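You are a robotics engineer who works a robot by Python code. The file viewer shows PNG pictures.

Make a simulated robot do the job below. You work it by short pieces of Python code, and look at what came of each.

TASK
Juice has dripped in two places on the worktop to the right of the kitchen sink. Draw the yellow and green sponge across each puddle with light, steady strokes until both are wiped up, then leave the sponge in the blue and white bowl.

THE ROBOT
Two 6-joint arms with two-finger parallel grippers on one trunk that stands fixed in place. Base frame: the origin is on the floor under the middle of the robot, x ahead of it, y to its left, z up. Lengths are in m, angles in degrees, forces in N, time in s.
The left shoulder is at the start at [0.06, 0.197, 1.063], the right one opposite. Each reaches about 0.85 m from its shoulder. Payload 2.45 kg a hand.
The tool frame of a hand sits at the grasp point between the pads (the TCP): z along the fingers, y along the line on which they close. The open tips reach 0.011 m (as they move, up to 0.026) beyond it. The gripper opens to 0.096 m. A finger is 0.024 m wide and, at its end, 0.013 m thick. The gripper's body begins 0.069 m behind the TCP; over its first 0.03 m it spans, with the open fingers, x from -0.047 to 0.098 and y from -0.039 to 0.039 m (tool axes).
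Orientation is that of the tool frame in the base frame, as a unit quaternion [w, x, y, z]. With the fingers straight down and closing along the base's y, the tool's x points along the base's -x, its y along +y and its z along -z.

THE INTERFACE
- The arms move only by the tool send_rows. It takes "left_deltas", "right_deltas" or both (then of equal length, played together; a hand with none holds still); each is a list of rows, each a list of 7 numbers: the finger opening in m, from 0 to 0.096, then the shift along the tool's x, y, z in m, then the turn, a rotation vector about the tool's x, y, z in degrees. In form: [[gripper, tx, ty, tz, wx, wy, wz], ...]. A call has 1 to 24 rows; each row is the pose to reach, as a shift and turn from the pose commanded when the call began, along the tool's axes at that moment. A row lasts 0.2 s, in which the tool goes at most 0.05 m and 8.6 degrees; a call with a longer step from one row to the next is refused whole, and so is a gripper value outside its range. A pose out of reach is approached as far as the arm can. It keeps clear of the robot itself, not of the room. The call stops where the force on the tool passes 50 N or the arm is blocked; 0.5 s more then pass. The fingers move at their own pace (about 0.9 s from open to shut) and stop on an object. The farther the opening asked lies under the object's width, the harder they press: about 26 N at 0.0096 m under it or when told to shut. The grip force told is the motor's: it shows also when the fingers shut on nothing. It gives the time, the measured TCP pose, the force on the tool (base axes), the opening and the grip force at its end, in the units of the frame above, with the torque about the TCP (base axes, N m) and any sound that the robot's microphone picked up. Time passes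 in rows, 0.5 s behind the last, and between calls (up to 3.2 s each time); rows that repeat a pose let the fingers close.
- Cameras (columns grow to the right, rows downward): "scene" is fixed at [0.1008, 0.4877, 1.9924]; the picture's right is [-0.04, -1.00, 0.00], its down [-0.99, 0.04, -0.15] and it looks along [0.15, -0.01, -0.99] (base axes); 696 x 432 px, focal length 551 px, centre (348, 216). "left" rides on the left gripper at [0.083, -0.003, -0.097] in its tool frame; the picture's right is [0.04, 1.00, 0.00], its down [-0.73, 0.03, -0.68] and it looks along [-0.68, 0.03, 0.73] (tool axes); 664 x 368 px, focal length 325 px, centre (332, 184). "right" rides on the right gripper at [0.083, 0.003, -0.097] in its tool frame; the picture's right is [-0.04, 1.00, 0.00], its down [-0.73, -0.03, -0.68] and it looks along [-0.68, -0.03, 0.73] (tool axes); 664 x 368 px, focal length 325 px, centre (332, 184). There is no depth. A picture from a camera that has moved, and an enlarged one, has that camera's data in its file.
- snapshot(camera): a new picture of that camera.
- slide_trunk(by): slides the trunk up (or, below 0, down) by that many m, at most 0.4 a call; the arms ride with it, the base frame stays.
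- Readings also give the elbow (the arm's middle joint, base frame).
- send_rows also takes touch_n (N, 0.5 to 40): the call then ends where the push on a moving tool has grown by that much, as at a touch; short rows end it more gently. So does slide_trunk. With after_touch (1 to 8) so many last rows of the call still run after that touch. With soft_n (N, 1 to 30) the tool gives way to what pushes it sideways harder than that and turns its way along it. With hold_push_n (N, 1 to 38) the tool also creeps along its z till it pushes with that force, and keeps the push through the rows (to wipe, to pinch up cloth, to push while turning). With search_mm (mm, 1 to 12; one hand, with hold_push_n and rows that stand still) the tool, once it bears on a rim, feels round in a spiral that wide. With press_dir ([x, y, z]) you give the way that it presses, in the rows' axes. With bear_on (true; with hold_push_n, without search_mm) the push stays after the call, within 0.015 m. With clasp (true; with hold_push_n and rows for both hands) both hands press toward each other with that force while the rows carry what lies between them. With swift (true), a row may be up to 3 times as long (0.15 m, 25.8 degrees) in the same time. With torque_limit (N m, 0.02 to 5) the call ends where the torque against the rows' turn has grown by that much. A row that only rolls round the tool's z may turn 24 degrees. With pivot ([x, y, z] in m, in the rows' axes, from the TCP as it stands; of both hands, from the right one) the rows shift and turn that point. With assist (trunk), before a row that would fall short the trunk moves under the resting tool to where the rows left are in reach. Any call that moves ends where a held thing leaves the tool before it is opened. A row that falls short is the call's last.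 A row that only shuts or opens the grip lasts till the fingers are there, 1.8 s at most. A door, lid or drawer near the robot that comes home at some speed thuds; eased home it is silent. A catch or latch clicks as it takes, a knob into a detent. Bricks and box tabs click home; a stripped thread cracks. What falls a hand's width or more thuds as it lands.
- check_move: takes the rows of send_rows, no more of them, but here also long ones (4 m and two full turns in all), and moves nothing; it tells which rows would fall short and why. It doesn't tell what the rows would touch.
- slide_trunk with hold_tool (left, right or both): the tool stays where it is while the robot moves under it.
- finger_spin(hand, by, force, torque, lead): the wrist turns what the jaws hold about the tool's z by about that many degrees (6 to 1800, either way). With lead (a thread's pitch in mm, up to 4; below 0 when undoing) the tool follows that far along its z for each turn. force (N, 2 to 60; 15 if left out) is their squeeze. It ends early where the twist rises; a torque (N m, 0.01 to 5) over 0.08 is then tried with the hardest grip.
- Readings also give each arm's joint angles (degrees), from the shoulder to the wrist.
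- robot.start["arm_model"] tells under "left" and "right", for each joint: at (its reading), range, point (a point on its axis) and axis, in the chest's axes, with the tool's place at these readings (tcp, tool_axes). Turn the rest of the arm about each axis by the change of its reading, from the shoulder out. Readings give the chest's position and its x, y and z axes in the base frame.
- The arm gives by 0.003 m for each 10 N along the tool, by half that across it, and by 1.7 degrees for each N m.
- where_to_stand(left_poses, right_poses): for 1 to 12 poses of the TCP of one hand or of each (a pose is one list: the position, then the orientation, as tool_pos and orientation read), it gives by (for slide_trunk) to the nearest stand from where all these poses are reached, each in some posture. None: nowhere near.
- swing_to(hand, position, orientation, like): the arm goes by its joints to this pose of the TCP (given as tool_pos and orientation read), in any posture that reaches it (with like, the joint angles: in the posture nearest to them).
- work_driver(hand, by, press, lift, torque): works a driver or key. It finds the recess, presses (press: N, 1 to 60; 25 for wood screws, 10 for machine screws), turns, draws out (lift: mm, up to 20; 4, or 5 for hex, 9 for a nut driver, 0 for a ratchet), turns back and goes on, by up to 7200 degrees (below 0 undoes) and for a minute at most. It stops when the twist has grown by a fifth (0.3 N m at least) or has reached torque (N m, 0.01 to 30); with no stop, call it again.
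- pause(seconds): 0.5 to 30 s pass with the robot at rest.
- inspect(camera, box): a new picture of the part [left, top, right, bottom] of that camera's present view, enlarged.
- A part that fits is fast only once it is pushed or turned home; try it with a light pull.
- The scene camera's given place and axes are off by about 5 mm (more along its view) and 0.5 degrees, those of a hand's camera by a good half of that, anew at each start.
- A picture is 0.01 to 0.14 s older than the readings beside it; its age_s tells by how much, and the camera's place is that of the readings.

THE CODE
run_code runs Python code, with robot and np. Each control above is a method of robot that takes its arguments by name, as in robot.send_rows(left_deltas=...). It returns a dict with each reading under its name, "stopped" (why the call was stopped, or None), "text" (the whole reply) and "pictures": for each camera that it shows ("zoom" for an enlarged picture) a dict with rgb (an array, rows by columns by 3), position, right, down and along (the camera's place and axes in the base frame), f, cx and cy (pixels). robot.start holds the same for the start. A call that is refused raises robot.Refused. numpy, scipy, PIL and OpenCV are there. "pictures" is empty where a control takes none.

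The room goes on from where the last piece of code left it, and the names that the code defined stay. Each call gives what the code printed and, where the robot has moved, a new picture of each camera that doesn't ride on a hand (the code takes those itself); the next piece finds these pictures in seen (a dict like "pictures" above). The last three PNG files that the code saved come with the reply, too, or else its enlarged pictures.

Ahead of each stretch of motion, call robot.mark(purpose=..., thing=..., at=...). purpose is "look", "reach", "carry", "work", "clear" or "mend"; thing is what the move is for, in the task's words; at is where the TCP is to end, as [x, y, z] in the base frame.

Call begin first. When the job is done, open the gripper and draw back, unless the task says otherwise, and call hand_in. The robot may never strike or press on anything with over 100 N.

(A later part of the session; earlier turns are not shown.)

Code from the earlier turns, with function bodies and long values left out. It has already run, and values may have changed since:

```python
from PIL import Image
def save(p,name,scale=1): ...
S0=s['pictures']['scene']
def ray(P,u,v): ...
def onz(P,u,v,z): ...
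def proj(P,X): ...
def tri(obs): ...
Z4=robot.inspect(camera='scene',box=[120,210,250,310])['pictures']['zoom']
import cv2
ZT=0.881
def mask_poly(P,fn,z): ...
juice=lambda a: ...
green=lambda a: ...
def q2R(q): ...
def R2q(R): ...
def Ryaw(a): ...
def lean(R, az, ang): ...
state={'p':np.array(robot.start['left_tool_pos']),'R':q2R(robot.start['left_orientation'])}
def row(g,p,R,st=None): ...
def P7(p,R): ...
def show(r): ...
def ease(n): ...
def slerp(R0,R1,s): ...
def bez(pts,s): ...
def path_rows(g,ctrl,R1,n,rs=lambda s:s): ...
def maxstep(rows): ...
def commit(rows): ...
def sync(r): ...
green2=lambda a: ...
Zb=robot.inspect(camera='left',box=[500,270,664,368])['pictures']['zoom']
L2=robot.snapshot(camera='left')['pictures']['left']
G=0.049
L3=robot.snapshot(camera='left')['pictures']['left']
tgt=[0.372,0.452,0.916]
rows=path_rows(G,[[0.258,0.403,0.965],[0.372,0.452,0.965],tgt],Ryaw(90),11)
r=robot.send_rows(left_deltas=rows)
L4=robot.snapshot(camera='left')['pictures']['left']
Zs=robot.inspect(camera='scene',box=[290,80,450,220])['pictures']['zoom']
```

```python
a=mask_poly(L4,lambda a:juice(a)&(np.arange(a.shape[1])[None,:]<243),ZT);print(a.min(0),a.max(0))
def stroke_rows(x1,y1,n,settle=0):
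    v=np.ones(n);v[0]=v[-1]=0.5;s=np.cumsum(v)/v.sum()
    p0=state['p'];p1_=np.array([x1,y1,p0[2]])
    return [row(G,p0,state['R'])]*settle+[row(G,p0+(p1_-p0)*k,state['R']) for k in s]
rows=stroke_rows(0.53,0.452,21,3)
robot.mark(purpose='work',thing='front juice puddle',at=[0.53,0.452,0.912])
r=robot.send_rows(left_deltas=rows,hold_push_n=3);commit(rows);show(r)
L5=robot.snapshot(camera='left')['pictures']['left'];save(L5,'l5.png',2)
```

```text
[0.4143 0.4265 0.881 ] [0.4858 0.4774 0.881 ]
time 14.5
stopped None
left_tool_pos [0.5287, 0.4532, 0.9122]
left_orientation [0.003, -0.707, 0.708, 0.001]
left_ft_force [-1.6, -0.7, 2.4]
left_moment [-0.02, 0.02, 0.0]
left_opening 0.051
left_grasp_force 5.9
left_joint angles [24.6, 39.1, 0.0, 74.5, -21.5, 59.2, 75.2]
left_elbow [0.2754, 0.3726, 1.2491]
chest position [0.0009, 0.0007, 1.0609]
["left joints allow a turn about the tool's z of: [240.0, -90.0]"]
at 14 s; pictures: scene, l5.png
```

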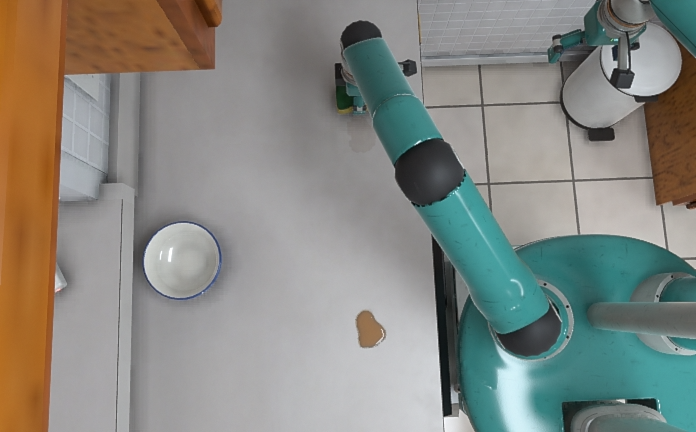

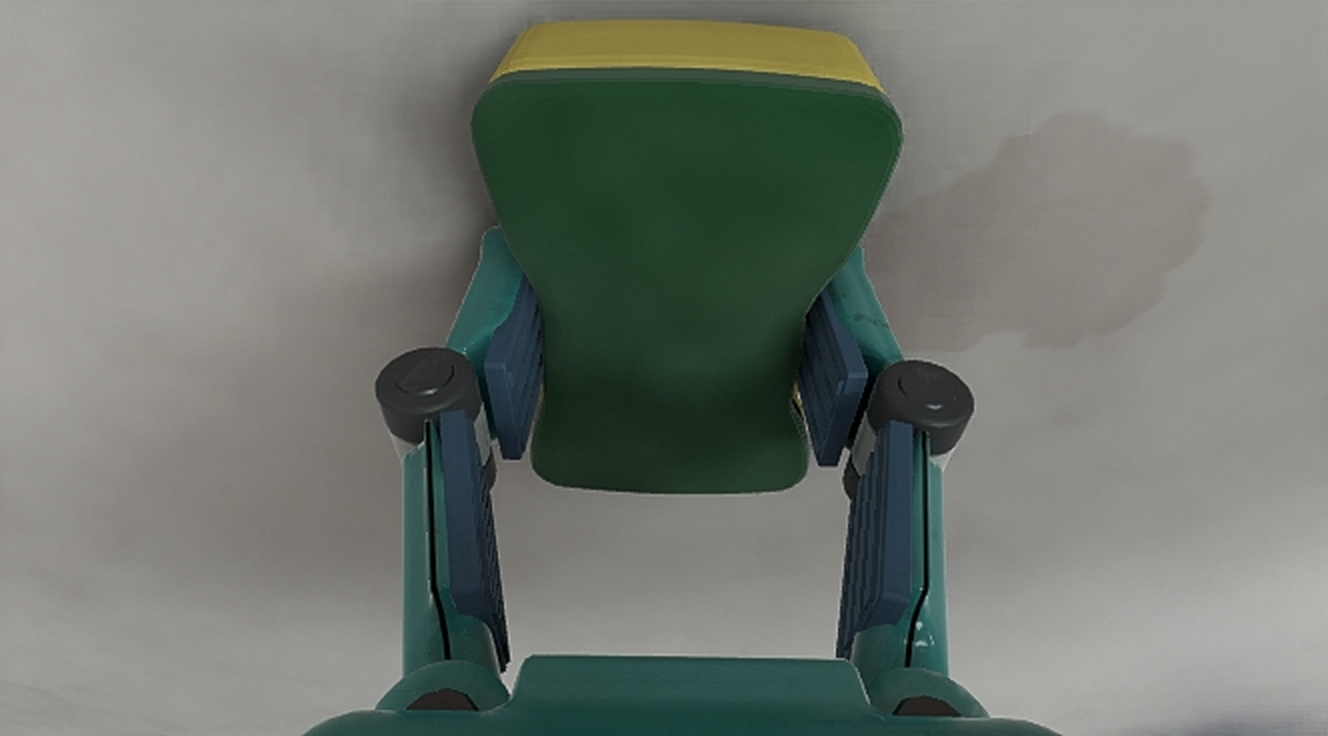

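```python
state['p'][2]=r['left_tool_pos'][2]
print([onz(L5,u/2,v/2,ZT) for u,v in ((1070,113),(1210,200),(1060,350),(930,352),(880,215))])
rows=stroke_rows(0.368,0.455,23)
robot.mark(purpose='work',thing='front juice puddle',at=[0.368,0.455,0.912])
r=robot.send_rows(left_deltas=rows,hold_push_n=3);commit(rows);show(r)
L6=robot.snapshot(camera='left')['pictures']['left'];save(L6,'l6.png',2)
def redmap(P,name,scale=2,gain=12):
    a=P['rgb'].astype(np.float32); d=cv2.GaussianBlur(a[...,0]-a[...,2],(0,0),1.2)
    d=np.clip(128+(d-np.median(d))*gain,0,255).astype(np.uint8)
    im=Image.fromarray(d);im.resize((int(im.width*scale),int(im.height*scale))).save(name)
redmap(L5,'l5r.png',1.5);redmap(L6,'l6r.png',1.5)
```

```text
[array([0.4501, 0.4182, 0.881 ]), array([0.4109, 0.4357, 0.881 ]), array([0.4237, 0.4798, 0.881 ]), array([0.4577, 0.4819, 0.881 ]), array([0.4817, 0.4422, 0.881 ])]
time 19.5
stopped None
left_tool_pos [0.3692, 0.4561, 0.9127]
left_orientation [0.006, -0.707, 0.707, -0.001]
left_ft_force [2.0, -0.5, 3.5]
left_moment [0.02, -0.02, -0.01]
left_opening 0.051
left_grasp_force 6.0
left_joint angles [35.3, 17.0, 0.0, 112.1, -25.1, 41.0, 72.1]
left_elbow [0.1666, 0.3784, 1.3312]
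chest position [0.0013, 0.0007, 1.0609]
["left joints allow a turn about the tool's z of: [240.0, -100.0]"]
at 20 s; pictures: scene, l6.png, l5r.png, l6r.png
```

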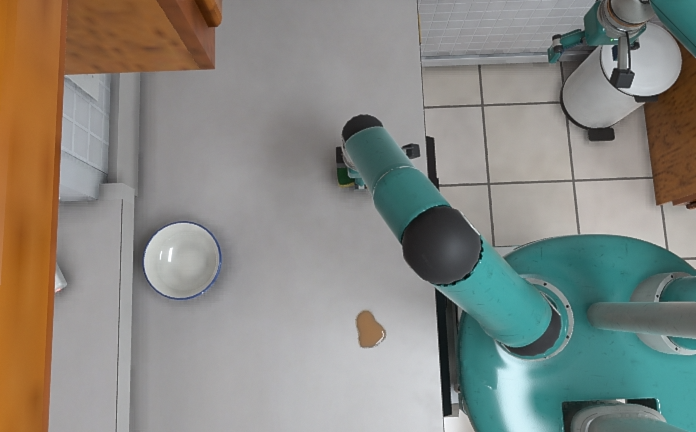

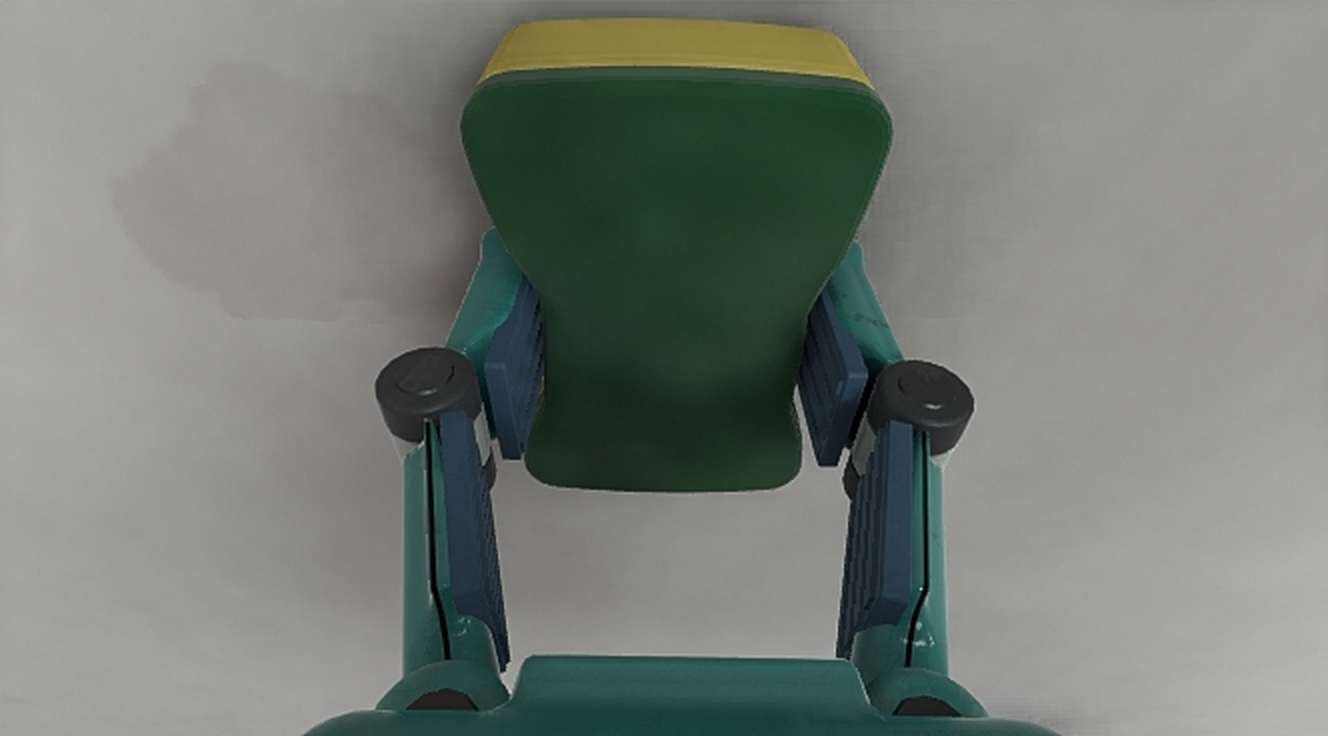

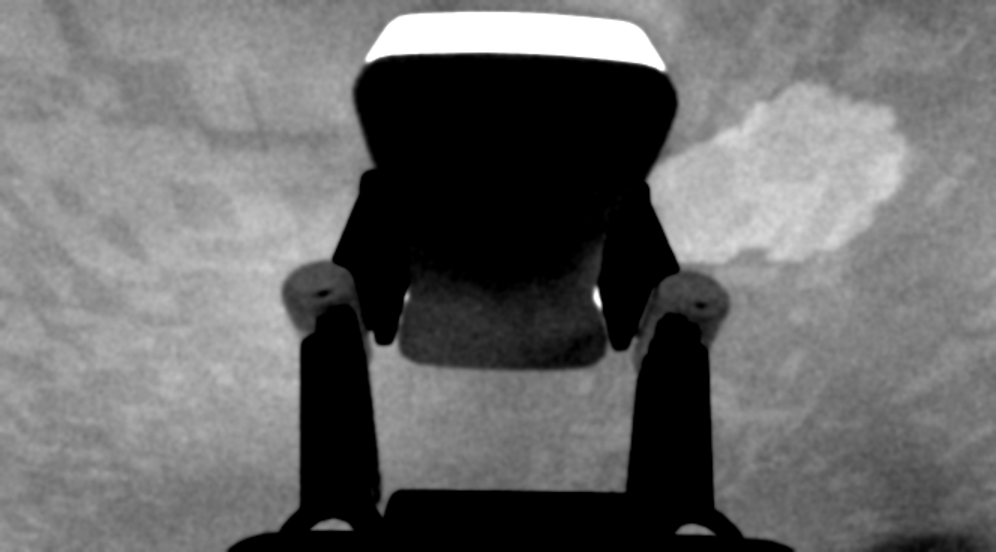

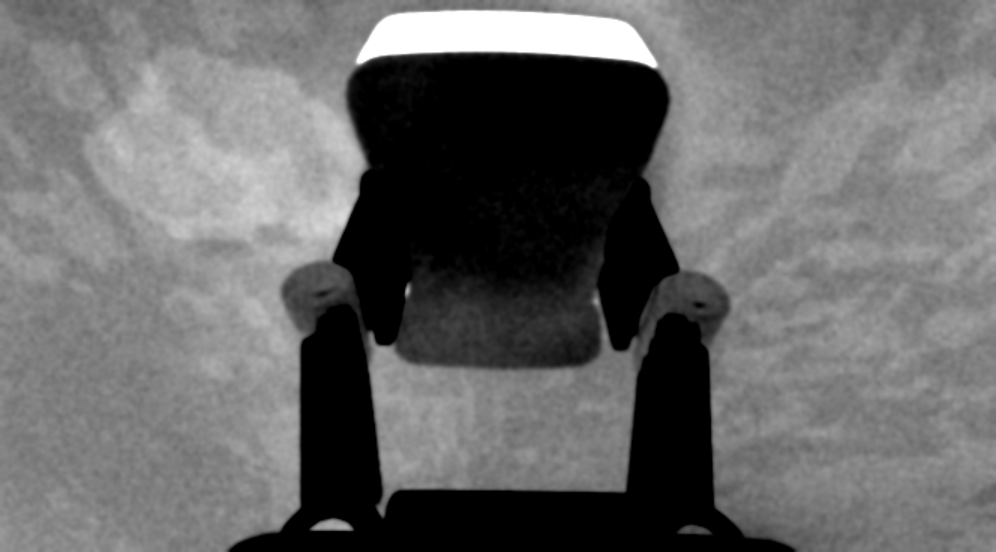

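```python
def ortho(P,x0,x1,y0,y1,res=0.0004,z=ZT,off=(0,0)):
    xs=np.arange(x0,x1,res);ys=np.arange(y1,y0,-res)
    X,Y=np.meshgrid(xs,ys);D=np.stack([X-off[0],Y-off[1],np.full_like(X,z)],-1)-P['position']
    w=D@P['along'];u=P['cx']+P['f']*(D@P['right'])/w;v=P['cy']+P['f']*(D@P['down'])/w
    return cv2.remap(P['rgb'].astype(np.uint8),u.astype(np.float32),v.astype(np.float32),cv2.INTER_LINEAR)
def enh(a,lo=90,hi=170): return np.clip((a.astype(float)-lo)/(hi-lo)*255,0,255).astype(np.uint8)
O=[ortho(P,0.38,0.54,0.39,0.51) for P in (L4,L5,L6)]
Image.fromarray(np.hstack([enh(o) for o in O])).save('o.png')
def col(P,u,v,k=3): return P['rgb'][v-k:v+k+1,u-k:u+k+1].reshape(-1,3).mean(0)
print('L5',col(L5,592,102)/col(L5,612,102),col(L5,535,66)/col(L5,535,48),col(L5,535,165)/col(L5,535,181))
print('L6',col(L6,66,98)/col(L6,48,98),col(L6,140,152)/col(L6,140,168),col(L6,115,40)/col(L6,115,24))
Zl=robot.inspect(camera='left',box=[30,10,270,180])['pictures']['zoom'];save(Zl,'zl.png',1.5)
```

```text
L5 [0.9587 0.9464 0.9306] [0.9518 0.9305 0.9154] [0.9579 0.9346 0.9311]
L6 [0.9341 0.922  0.9151] [0.9621 0.9457 0.9369] [0.9636 0.9473 0.9467]
at 20 s; pictures: o.png, zl.png
```

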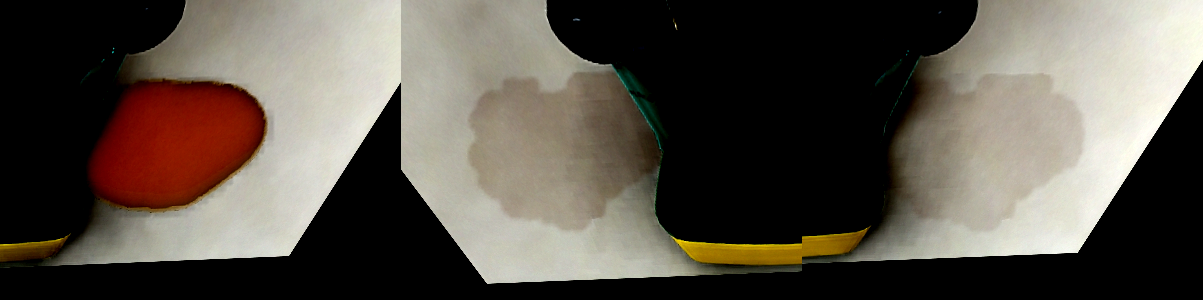

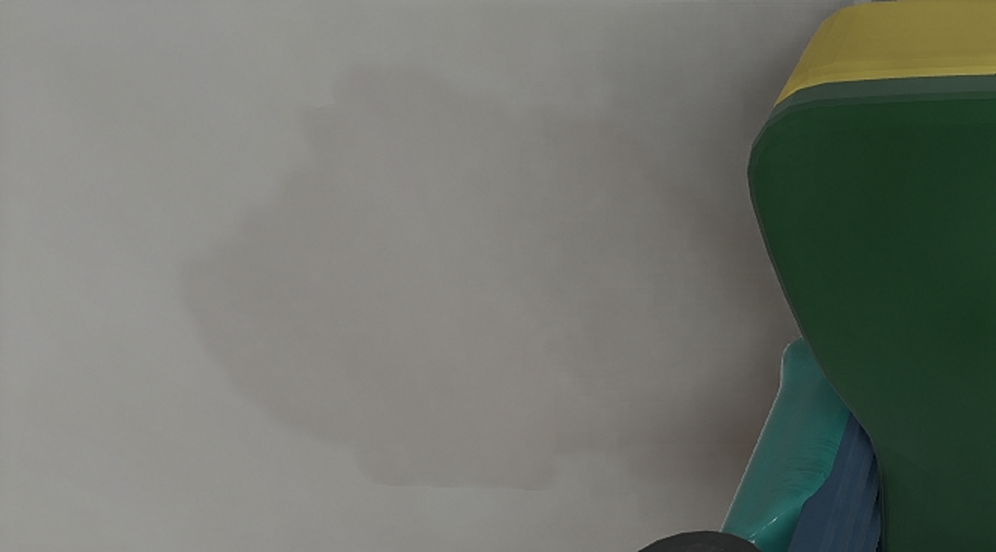

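```python
state['p'][2]=r['left_tool_pos'][2]-0.001
tgt=[0.134,0.451,0.916]
rows=path_rows(G,[[0.365,0.455,0.965],[0.136,0.451,0.965],tgt],Ryaw(90),14)
print(maxstep(rows))
chk=rows+[row(G,[x,0.451,0.911],Ryaw(90)) for x in np.linspace(0.13,-0.03,9)]
c=robot.check_move(left_deltas=chk)['text'];print(c)
if c.startswith('every row'):
    robot.mark(purpose='carry',thing='yellow and green sponge',at=tgt)
    r=robot.send_rows(left_deltas=rows);commit(rows);show(r)
    L7=robot.snapshot(camera='left')['pictures']['left'];save(L7,'l7.png',2)
    A1=robot.inspect(camera='scene',box=[300,80,440,190])['pictures']['zoom'];save(A1,'a1.png')
    a=mask_poly(L7,lambda a:juice(a)&(np.arange(a.shape[1])[None,:]>430)&(np.arange(a.shape[0])[:,None]>48),ZT);print(a.min(0),a.max(0))
```

```text
(np.float64(0.03648847410283255), np.float64(0.0))
every row is in reach
time 22.6
stopped None
left_tool_pos [0.1323, 0.4529, 0.9149]
left_orientation [0.002, -0.707, 0.707, 0.001]
left_ft_force [0.0, -0.9, 1.1]
left_moment [-0.01, -0.05, -0.03]
left_opening 0.0508
left_grasp_force 5.2
left_joint angles [71.3, -6.2, 0.0, 141.7, -14.4, 25.9, 30.4]
left_elbow [0.0582, 0.3126, 1.3787]
chest position [0.001, 0.0008, 1.0609]
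["left joints allow a turn about the tool's z of: [200.0, -140.0]"]
[0.0171 0.4189 0.881 ] [0.087  0.4763 0.881 ]
at 23 s; pictures: scene, l7.png, a1.png
```

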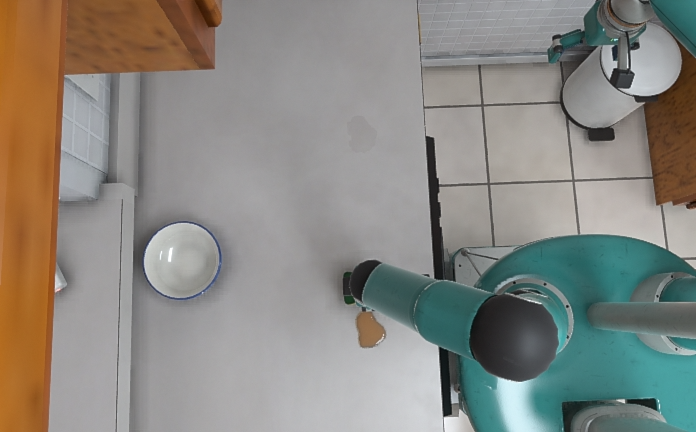

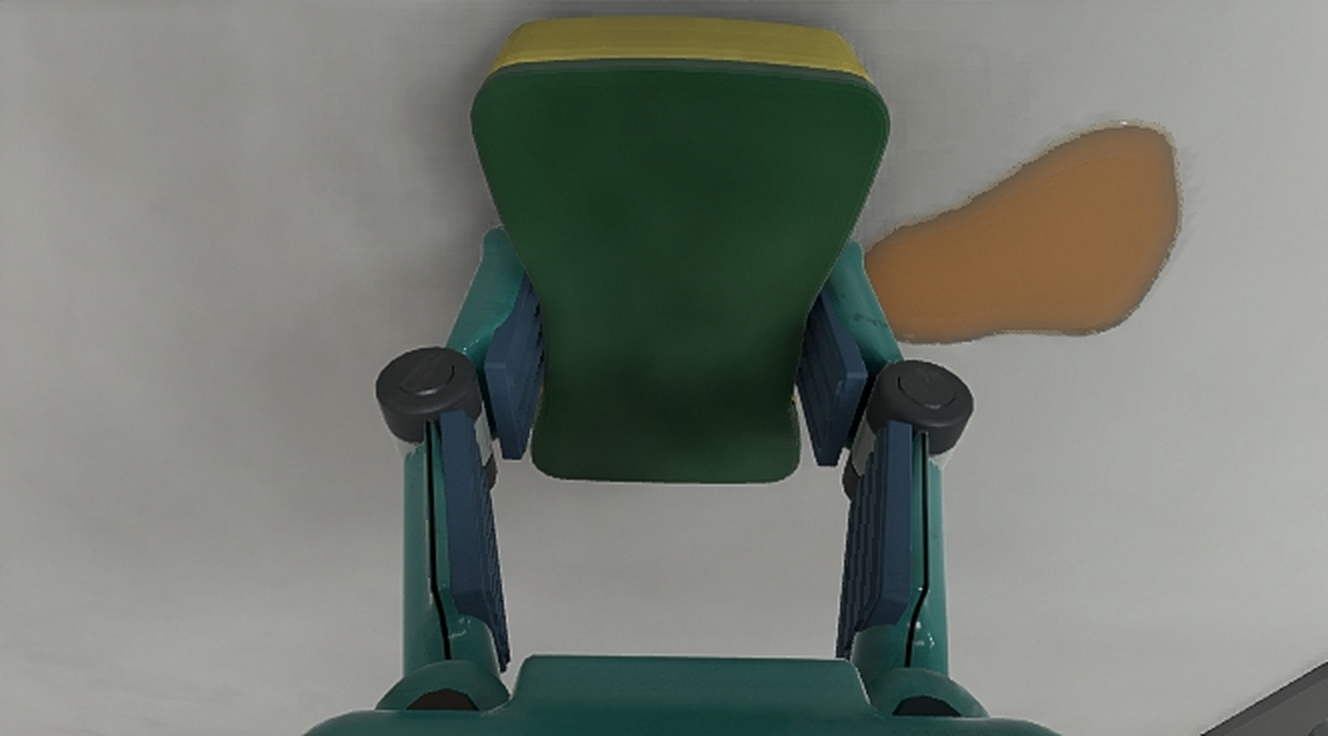

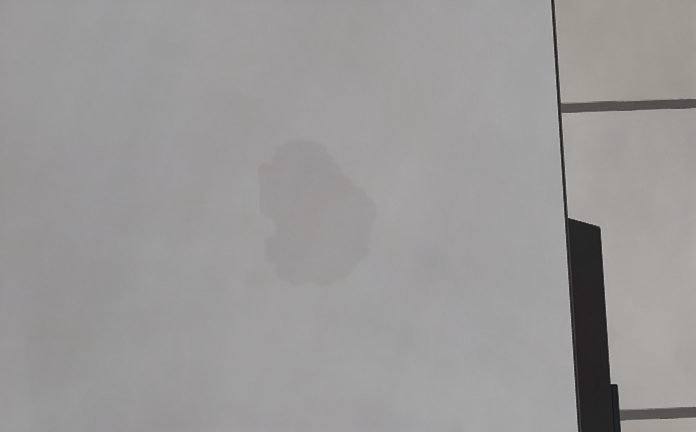

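```python
print('sink edge',onz(L7,600,367,ZT),onz(L7,663,331,ZT))
rows=stroke_rows(-0.03,0.448,22,2)
robot.mark(purpose='work',thing='rear juice puddle',at=[-0.03,0.448,0.912])
r=robot.send_rows(left_deltas=rows,hold_push_n=3);commit(rows);show(r)
L8=robot.snapshot(camera='left')['pictures']['left'];save(L8,'l8.png',2)
A2=robot.inspect(camera='scene',box=[300,80,440,190])['pictures']['zoom'];save(A2,'a2.png')
def con(A): return col(A,315,215,25)/((col(A,230,215,15)+col(A,400,215,15)+col(A,315,310,15)+col(A,315,120,15))/4)
print(con(A1),con(A2))
```

```text
sink edge [-0.1827  0.7614  0.881 ] [-0.1834  0.6645  0.881 ]
time 27.8
stopped None
left_tool_pos [-0.0308, 0.4487, 0.9122]
left_orientation [0.004, -0.706, 0.708, 0.0]
left_ft_force [2.1, 0.2, 2.4]
left_moment [-0.04, -0.06, 0.02]
left_opening 0.051
left_grasp_force 5.9
left_joint angles [113.6, -4.7, 0.0, 141.2, 19.0, 26.2, -39.5]
left_elbow [0.0569, 0.3219, 1.3775]
chest position [0.0011, 0.0007, 1.0609]
["left joints allow a turn about the tool's z of: [130.0, -210.0]"]
[0.9619 0.955  0.9512] [0.9689 0.9659 0.9627]
at 28 s; pictures: scene, l8.png, a2.png
```

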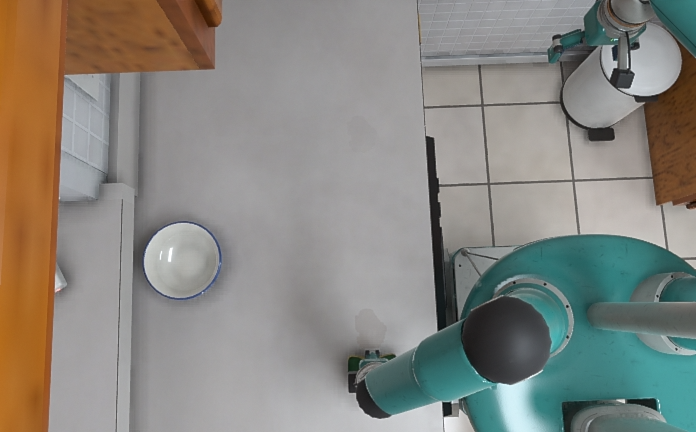

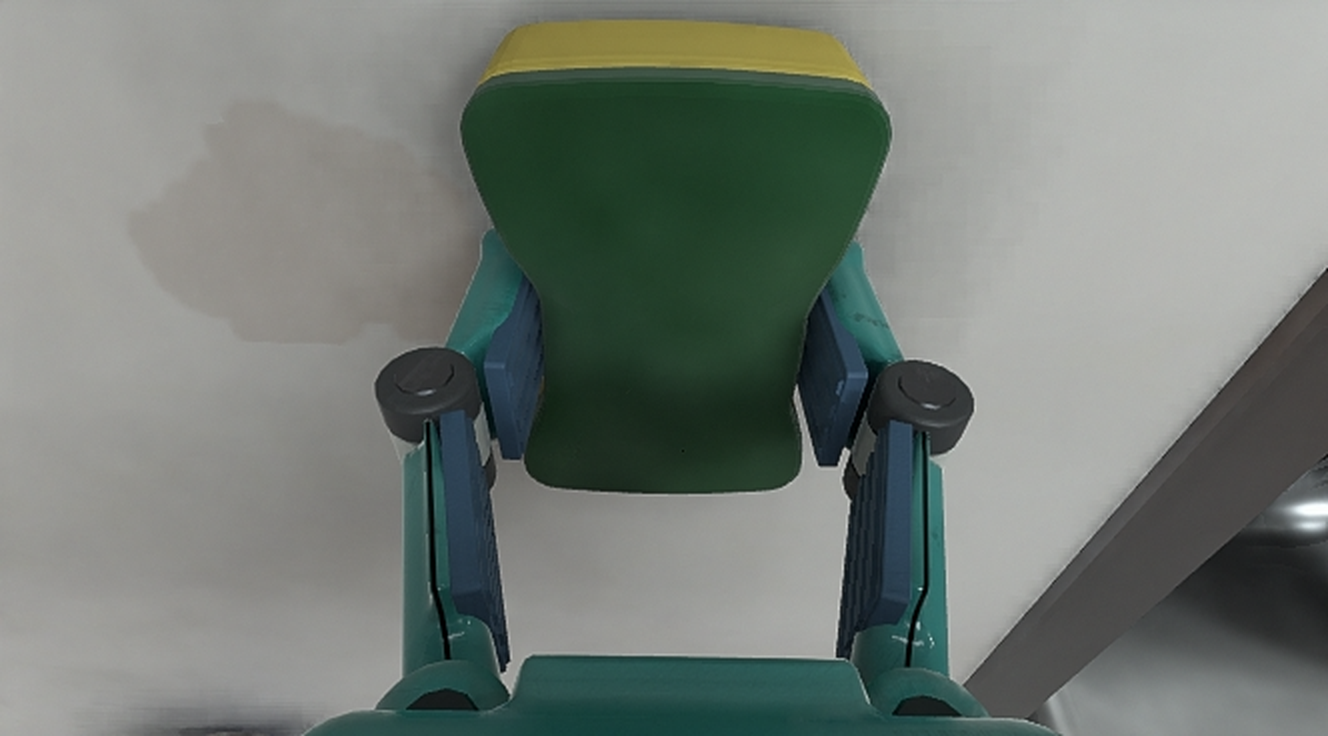

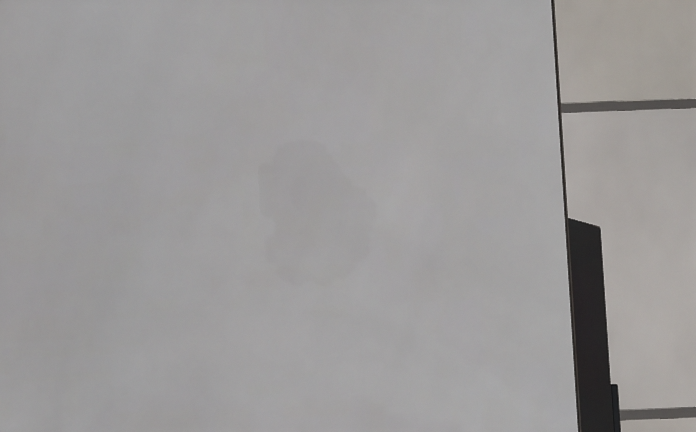

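```python
state['p'][2]=r['left_tool_pos'][2]-0.001
rows=stroke_rows(0.132,0.449,23)
robot.mark(purpose='work',thing='rear juice puddle',at=[0.132,0.449,0.912])
r=robot.send_rows(left_deltas=rows,hold_push_n=3);commit(rows);show(r)
L9=robot.snapshot(camera='left')['pictures']['left'];save(L9,'l9.png',2)
A3=robot.inspect(camera='scene',box=[300,80,440,190])['pictures']['zoom'];save(A3,'a3.png');print(con(A3))
B3=robot.inspect(camera='scene',box=[300,290,440,400])['pictures']['zoom'];save(B3,'b3.png')
for z in (0.93,0.94,0.95,0.96):
    b=mask_poly(Z4,lambda a:(a[...,2]-a[...,0]>35),z); (cx,cy),rr=cv2.minEnclosingCircle((b[:,:2]*1000).astype(np.float32))
    c=np.array([cx/1000+0.010,cy/1000+0.005])
    o,d=ray(Zb,277,355); dd=d[:2]/np.linalg.norm(d[:2]); e=c-o[:2]
    print(z,c,rr,[round(float(np.linalg.norm(onz(Zb,u,v,z)[:2]-c)),4) for u,v in ((300,364),(380,310),(500,266),(663,236))],'sil',dd[0]*e[1]-dd[1]*e[0])
print('bottom',onz(Z4,366,227,ZT+0.006),onz(Z4,294,227,ZT+0.006),onz(Z4,438,227,ZT+0.006))
```

```text
time 32.8
stopped None
left_tool_pos [0.131, 0.4502, 0.9134]
left_orientation [0.002, -0.707, 0.707, 0.002]
left_ft_force [-1.3, 0.7, 3.5]
left_moment [-0.01, 0.08, 0.02]
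left_opening 0.051
left_grasp_force 6.3
left_joint angles [71.6, -6.0, 0.0, 142.4, -15.1, 24.9, 31.0]
left_elbow [0.0574, 0.3132, 1.3785]
chest position [0.0008, 0.0007, 1.0609]
["left joints allow a turn about the tool's z of: [200.0, -140.0]"]
[0.982  0.9807 0.9782]
0.93 [0.1973 0.8089] 76.00389862060547 [0.0673, 0.0454, 0.0382, 0.0422] sil 0.07004078777988433
0.94 [0.1965 0.8059] 75.28851318359375 [0.0685, 0.0669, 0.0686, 0.0677] sil 0.07040819821267612
0.95 [0.1957 0.803 ] 74.57307434082031 [0.0849, 0.0944, 0.0991, 0.0967] sil 0.07077550012490785
0.96 [0.1949 0.8   ] 73.85782623291016 [0.1099, 0.1239, 0.1297, 0.1267] sil 0.07114296481797963
bottom [0.1853 0.8026 0.887 ] [0.1868 0.836  0.887 ] [0.1838 0.7693 0.887 ]
at 33 s; pictures: scene, l9.png, a3.png, b3.png
```

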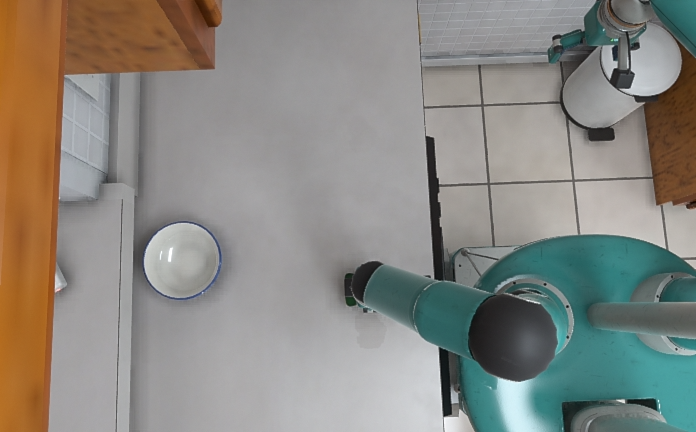

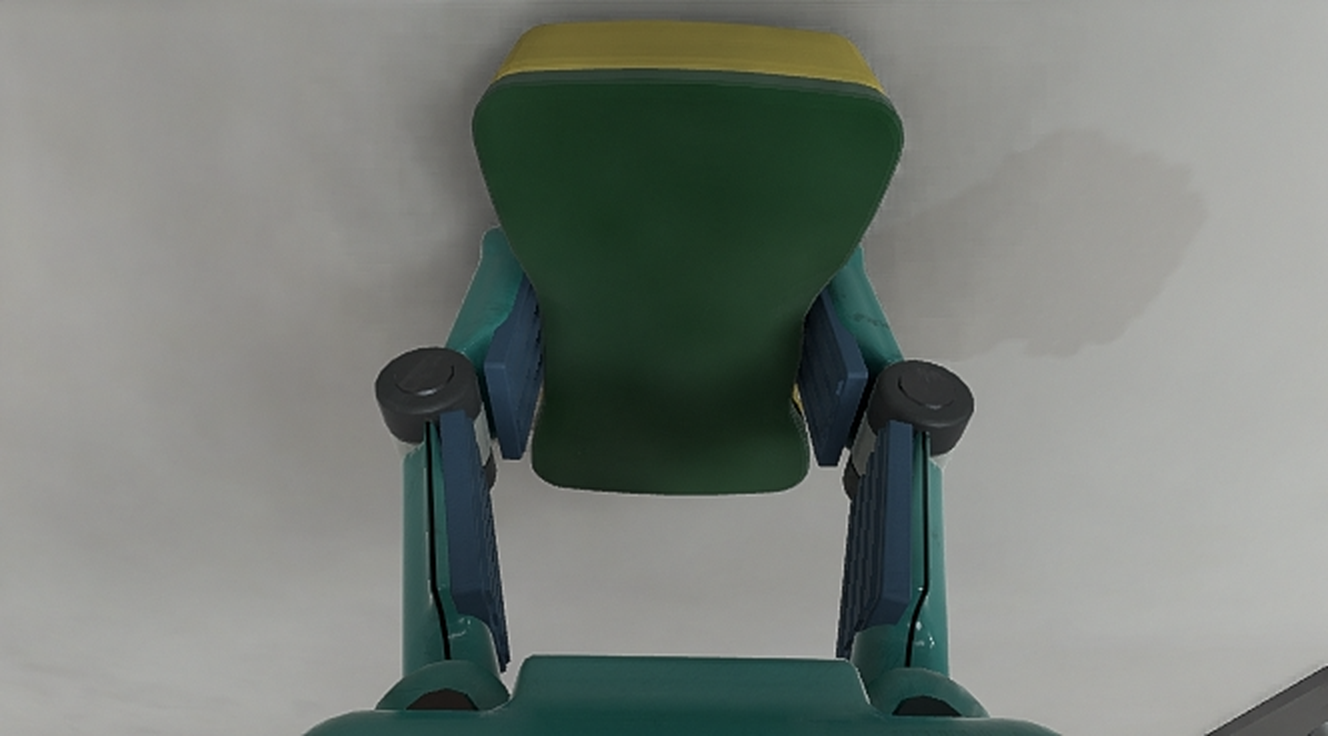

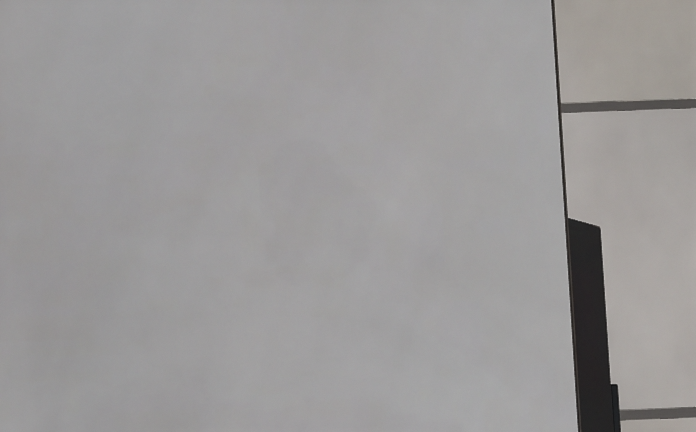

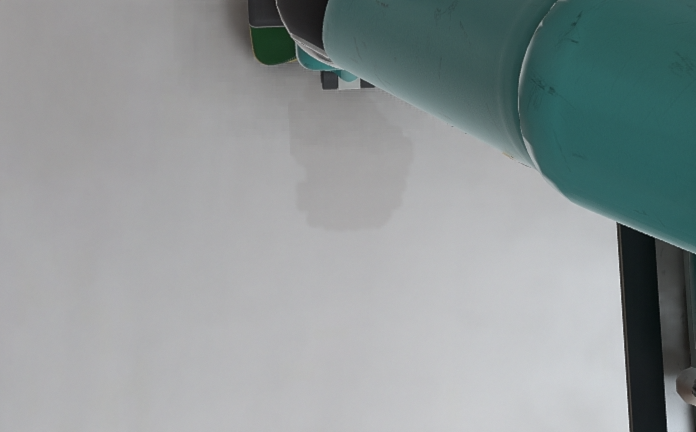

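```python
state['p'][2]=r['left_tool_pos'][2]-0.001
tgt=[0.196,0.805,0.995]
Rb=lean(Ryaw(84),80,12)
rows=path_rows(G,[[0.135,0.455,1.04],[0.19,0.77,1.07],tgt],Rb,18)
print(maxstep(rows))
c=robot.check_move(left_deltas=rows+[row(G,[0.196,0.807,0.925],lean(Ryaw(84),80,6))])['text'];print(c)
if c.startswith('every row'):
    robot.mark(purpose='carry',thing='yellow and green sponge',at=tgt)
    r=robot.send_rows(left_deltas=rows);commit(rows);show(r)
    L10=robot.snapshot(camera='left')['pictures']['left'];save(L10,'l10.png',2)
    C1=robot.inspect(camera='scene',box=[110,200,270,320])['pictures']['zoom'];save(C1,'c1.png')
    B4=robot.inspect(camera='scene',box=[290,270,450,400])['pictures']['zoom'];save(B4,'b4.png')
```

```text
(np.float64(0.0427537598626957), np.float64(1.1130255738494903))
every row is in reach
time 36.9
stopped None
left_tool_pos [0.1952, 0.8043, 0.9928]
left_orientation [0.084, -0.664, 0.741, 0.064]
left_ft_force [-0.5, 0.9, -0.6]
left_moment [0.02, -0.02, 0.0]
left_opening 0.0509
left_grasp_force 4.9
left_joint angles [75.1, 33.6, 0.0, 48.7, -6.2, 66.1, 9.2]
left_elbow [0.1142, 0.4827, 1.2354]
chest position [0.0011, 0.0008, 1.0609]
["left joints allow a turn about the tool's z of: [180.0, -160.0]"]
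at 37 s; pictures: scene, l10.png, c1.png, b4.png
```

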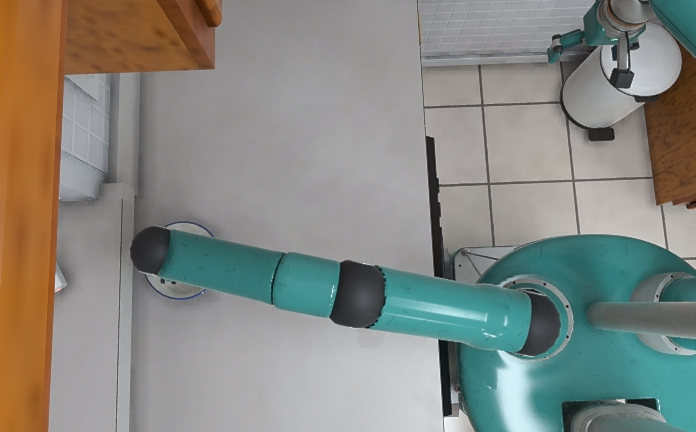

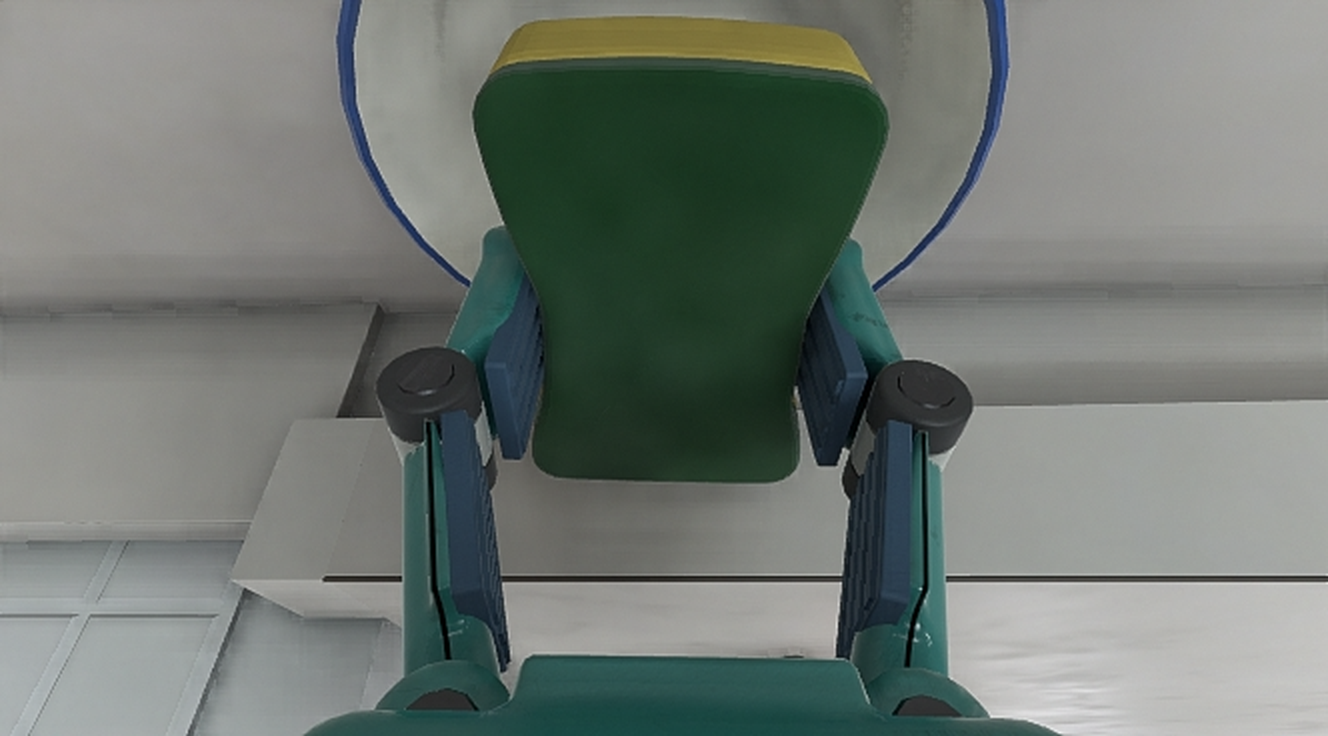

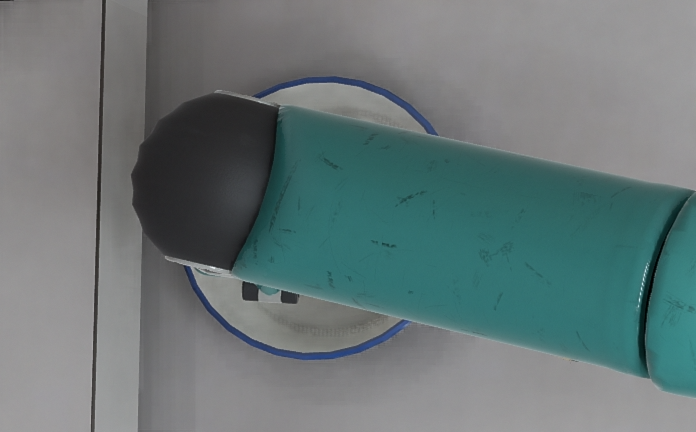

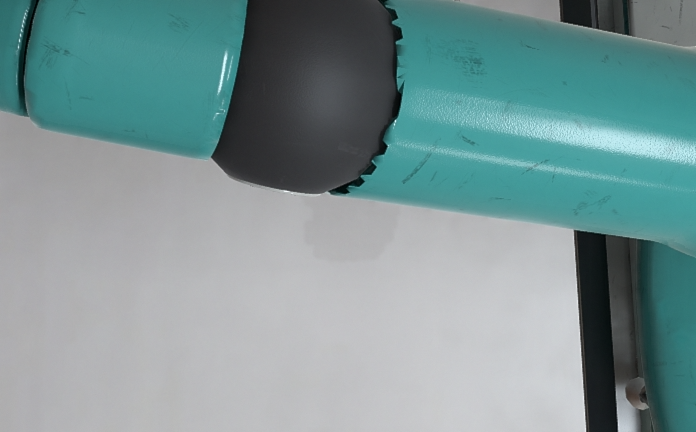

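```python
a=L10['rgb'].astype(int); m=(a[...,2]-a[...,0]>45)&(a[...,2]-a[...,1]>30)&(np.arange(368)[:,None]<140)
vs,us=np.nonzero(m)
for z in (0.935,0.94,0.945):
    P=np.array([onz(L10,u,v,z)[:2] for u,v in zip(us,vs)])
    s=np.linalg.lstsq(np.c_[2*P,np.ones(len(P))],(P**2).sum(1),rcond=None)[0]
    print(z,s[:2],np.sqrt(s[2]+s[0]**2+s[1]**2))
print('sill corner',tri([(L10,231/2,580/2),(S0,269/2,380/2)]))
for y in (0.875,0.885,0.895):
    o,d=ray(L10,231/2,580/2);print(o+d*(y-o[1])/d[1]); o,d=ray(S0,269/2,380/2);print('   S',o+d*(y-0.005-o[1])/d[1])
```

```text
0.935 [0.1957 0.8084] 0.0765478578617655
0.94 [0.1954 0.8046] 0.07373152755045499
0.945 [0.195  0.8007] 0.07091519723911284
sill corner (array([0.3091, 0.8616, 1.0229]), [np.float64(0.00022485351028926428), np.float64(0.0002248535102892625)])
[0.3191 0.875  1.0189]
   S [0.314  0.87   1.0008]
[0.3269 0.885  1.0158]
   S [0.3196 0.88   0.9749]
[0.3346 0.895  1.0128]
   S [0.3251 0.89   0.9489]
at 37 s; pictures: none, as the robot has not moved
```

```python
tgt=[0.1955,0.804,0.921]
rows=path_rows(G,[tgt],lean(Ryaw(84),80,8),16)
p0=state['p'].copy();R0_=state['R']
rows=[row(G,p0+(np.array(tgt)-p0)*s,slerp(R0_,lean(Ryaw(84),80,8),min(1,s*1.5))) for s in np.arange(1,17)/16]
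robot.mark(purpose='carry',thing='yellow and green sponge into the blue and white bowl',at=[0.1955,0.804,0.93])
r=robot.send_rows(left_deltas=rows,touch_n=1.5);sync(r);show(r)
L11=robot.snapshot(camera='left')['pictures']['left'];save(L11,'l11.png',2)
C2=robot.inspect(camera='scene',box=[110,200,270,320])['pictures']['zoom'];save(C2,'c2.png')
```

```text
time 40.5
stopped stopped in row 16 (left hand): the force on the tool changed by as much as was asked; the commanded pose now lies on the row's line, as far along as the tool got
left_tool_pos [0.1944, 0.8054, 0.932]
left_orientation [0.054, -0.666, 0.743, 0.044]
left_ft_force [0.2, 0.3, 0.0]
left_moment [-0.02, -0.03, 0.01]
left_opening 0.0509
left_grasp_force 5.6
left_joint angles [75.9, 40.7, 0.0, 46.0, -5.7, 65.9, 8.7]
left_elbow [0.1203, 0.5005, 1.1959]
chest position [0.0011, 0.0008, 1.0609]
["left joints allow a turn about the tool's z of: [180.0, -160.0]", "stopped in row 16 (left hand): the force on the tool changed by as much as was asked; the commanded pose now lies on the row's line, as far along as the tool got"]
at 40 s; pictures: scene, l11.png, c2.png
```

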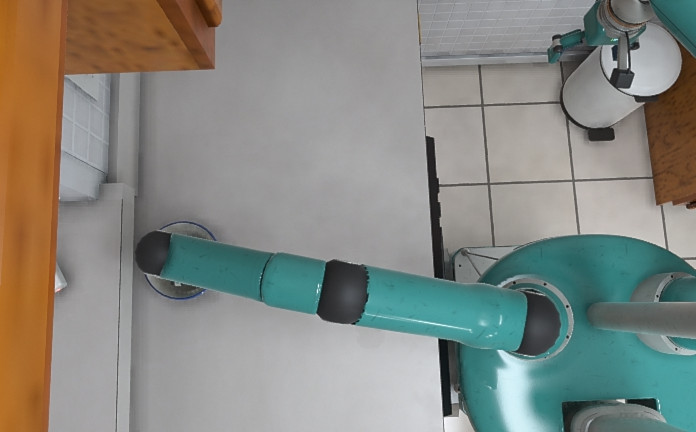

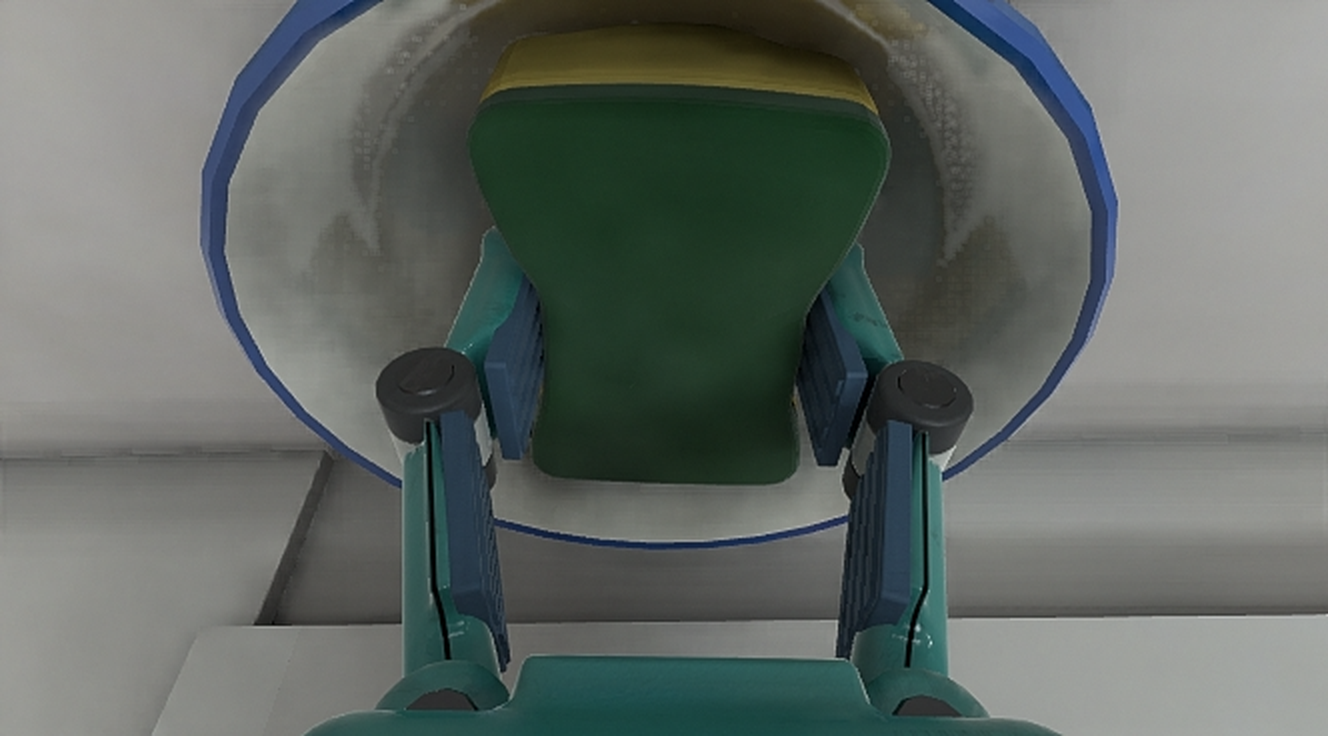

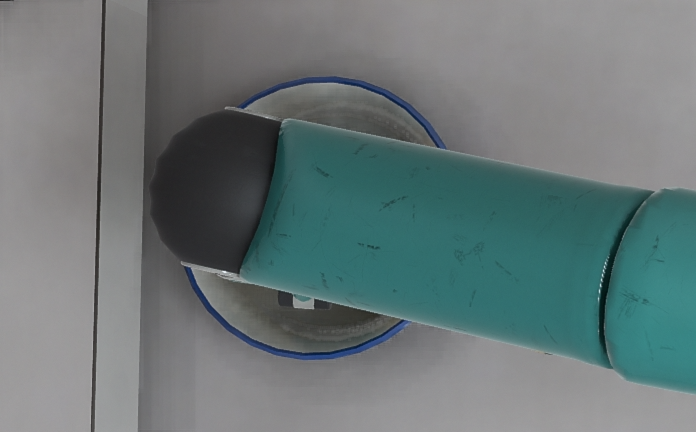

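```python
tgt=[0.24,0.63,1.08]
p0=state['p']
mv=path_rows(0.076,[p0+[0,-0.012,0.09],[0.2,0.77,1.08],tgt],lean(Ryaw(80),80,8),14)
for i,rw in enumerate(mv):
    if i>=6: rw[0]=min(0.096,0.076+0.005*(i-5))
rows=[[0.076,0,0,0,0,0,0]]+mv
print(maxstep(rows))
c=robot.check_move(left_deltas=rows)['text'];print(c)
if c.startswith('every row'):
    robot.mark(purpose='clear',thing='yellow and green sponge',at=tgt)
    r=robot.send_rows(left_deltas=rows);commit(rows);show(r)
    L12=robot.snapshot(camera='left')['pictures']['left'];save(L12,'l12.png',2)
    C3=robot.inspect(camera='scene',box=[120,210,250,310])['pictures']['zoom'];save(C3,'c3.png')
    B5=robot.inspect(camera='scene',box=[250,70,480,400])['pictures']['zoom'];save(B5,'b5.png',2)
```

```text
(np.float64(0.027005375678223722), np.float64(0.39763067733125024))
every row is in reach
time 44.2
stopped None
left_tool_pos [0.2403, 0.631, 1.0776]
left_orientation [0.057, -0.642, 0.763, 0.046]
left_ft_force [-0.2, -0.8, 0.1]
left_moment [0.0, 0.0, -0.02]
left_opening 0.0961
left_grasp_force 0.1
left_joint angles [59.6, 3.6, 0.0, 87.9, -14.0, 63.5, 23.9]
left_elbow [0.0899, 0.3578, 1.357]
chest position [0.0011, 0.0008, 1.0609]
["left joints allow a turn about the tool's z of: [190.0, -140.0]"]
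at 44 s; pictures: scene, l12.png, c3.png, b5.png
```

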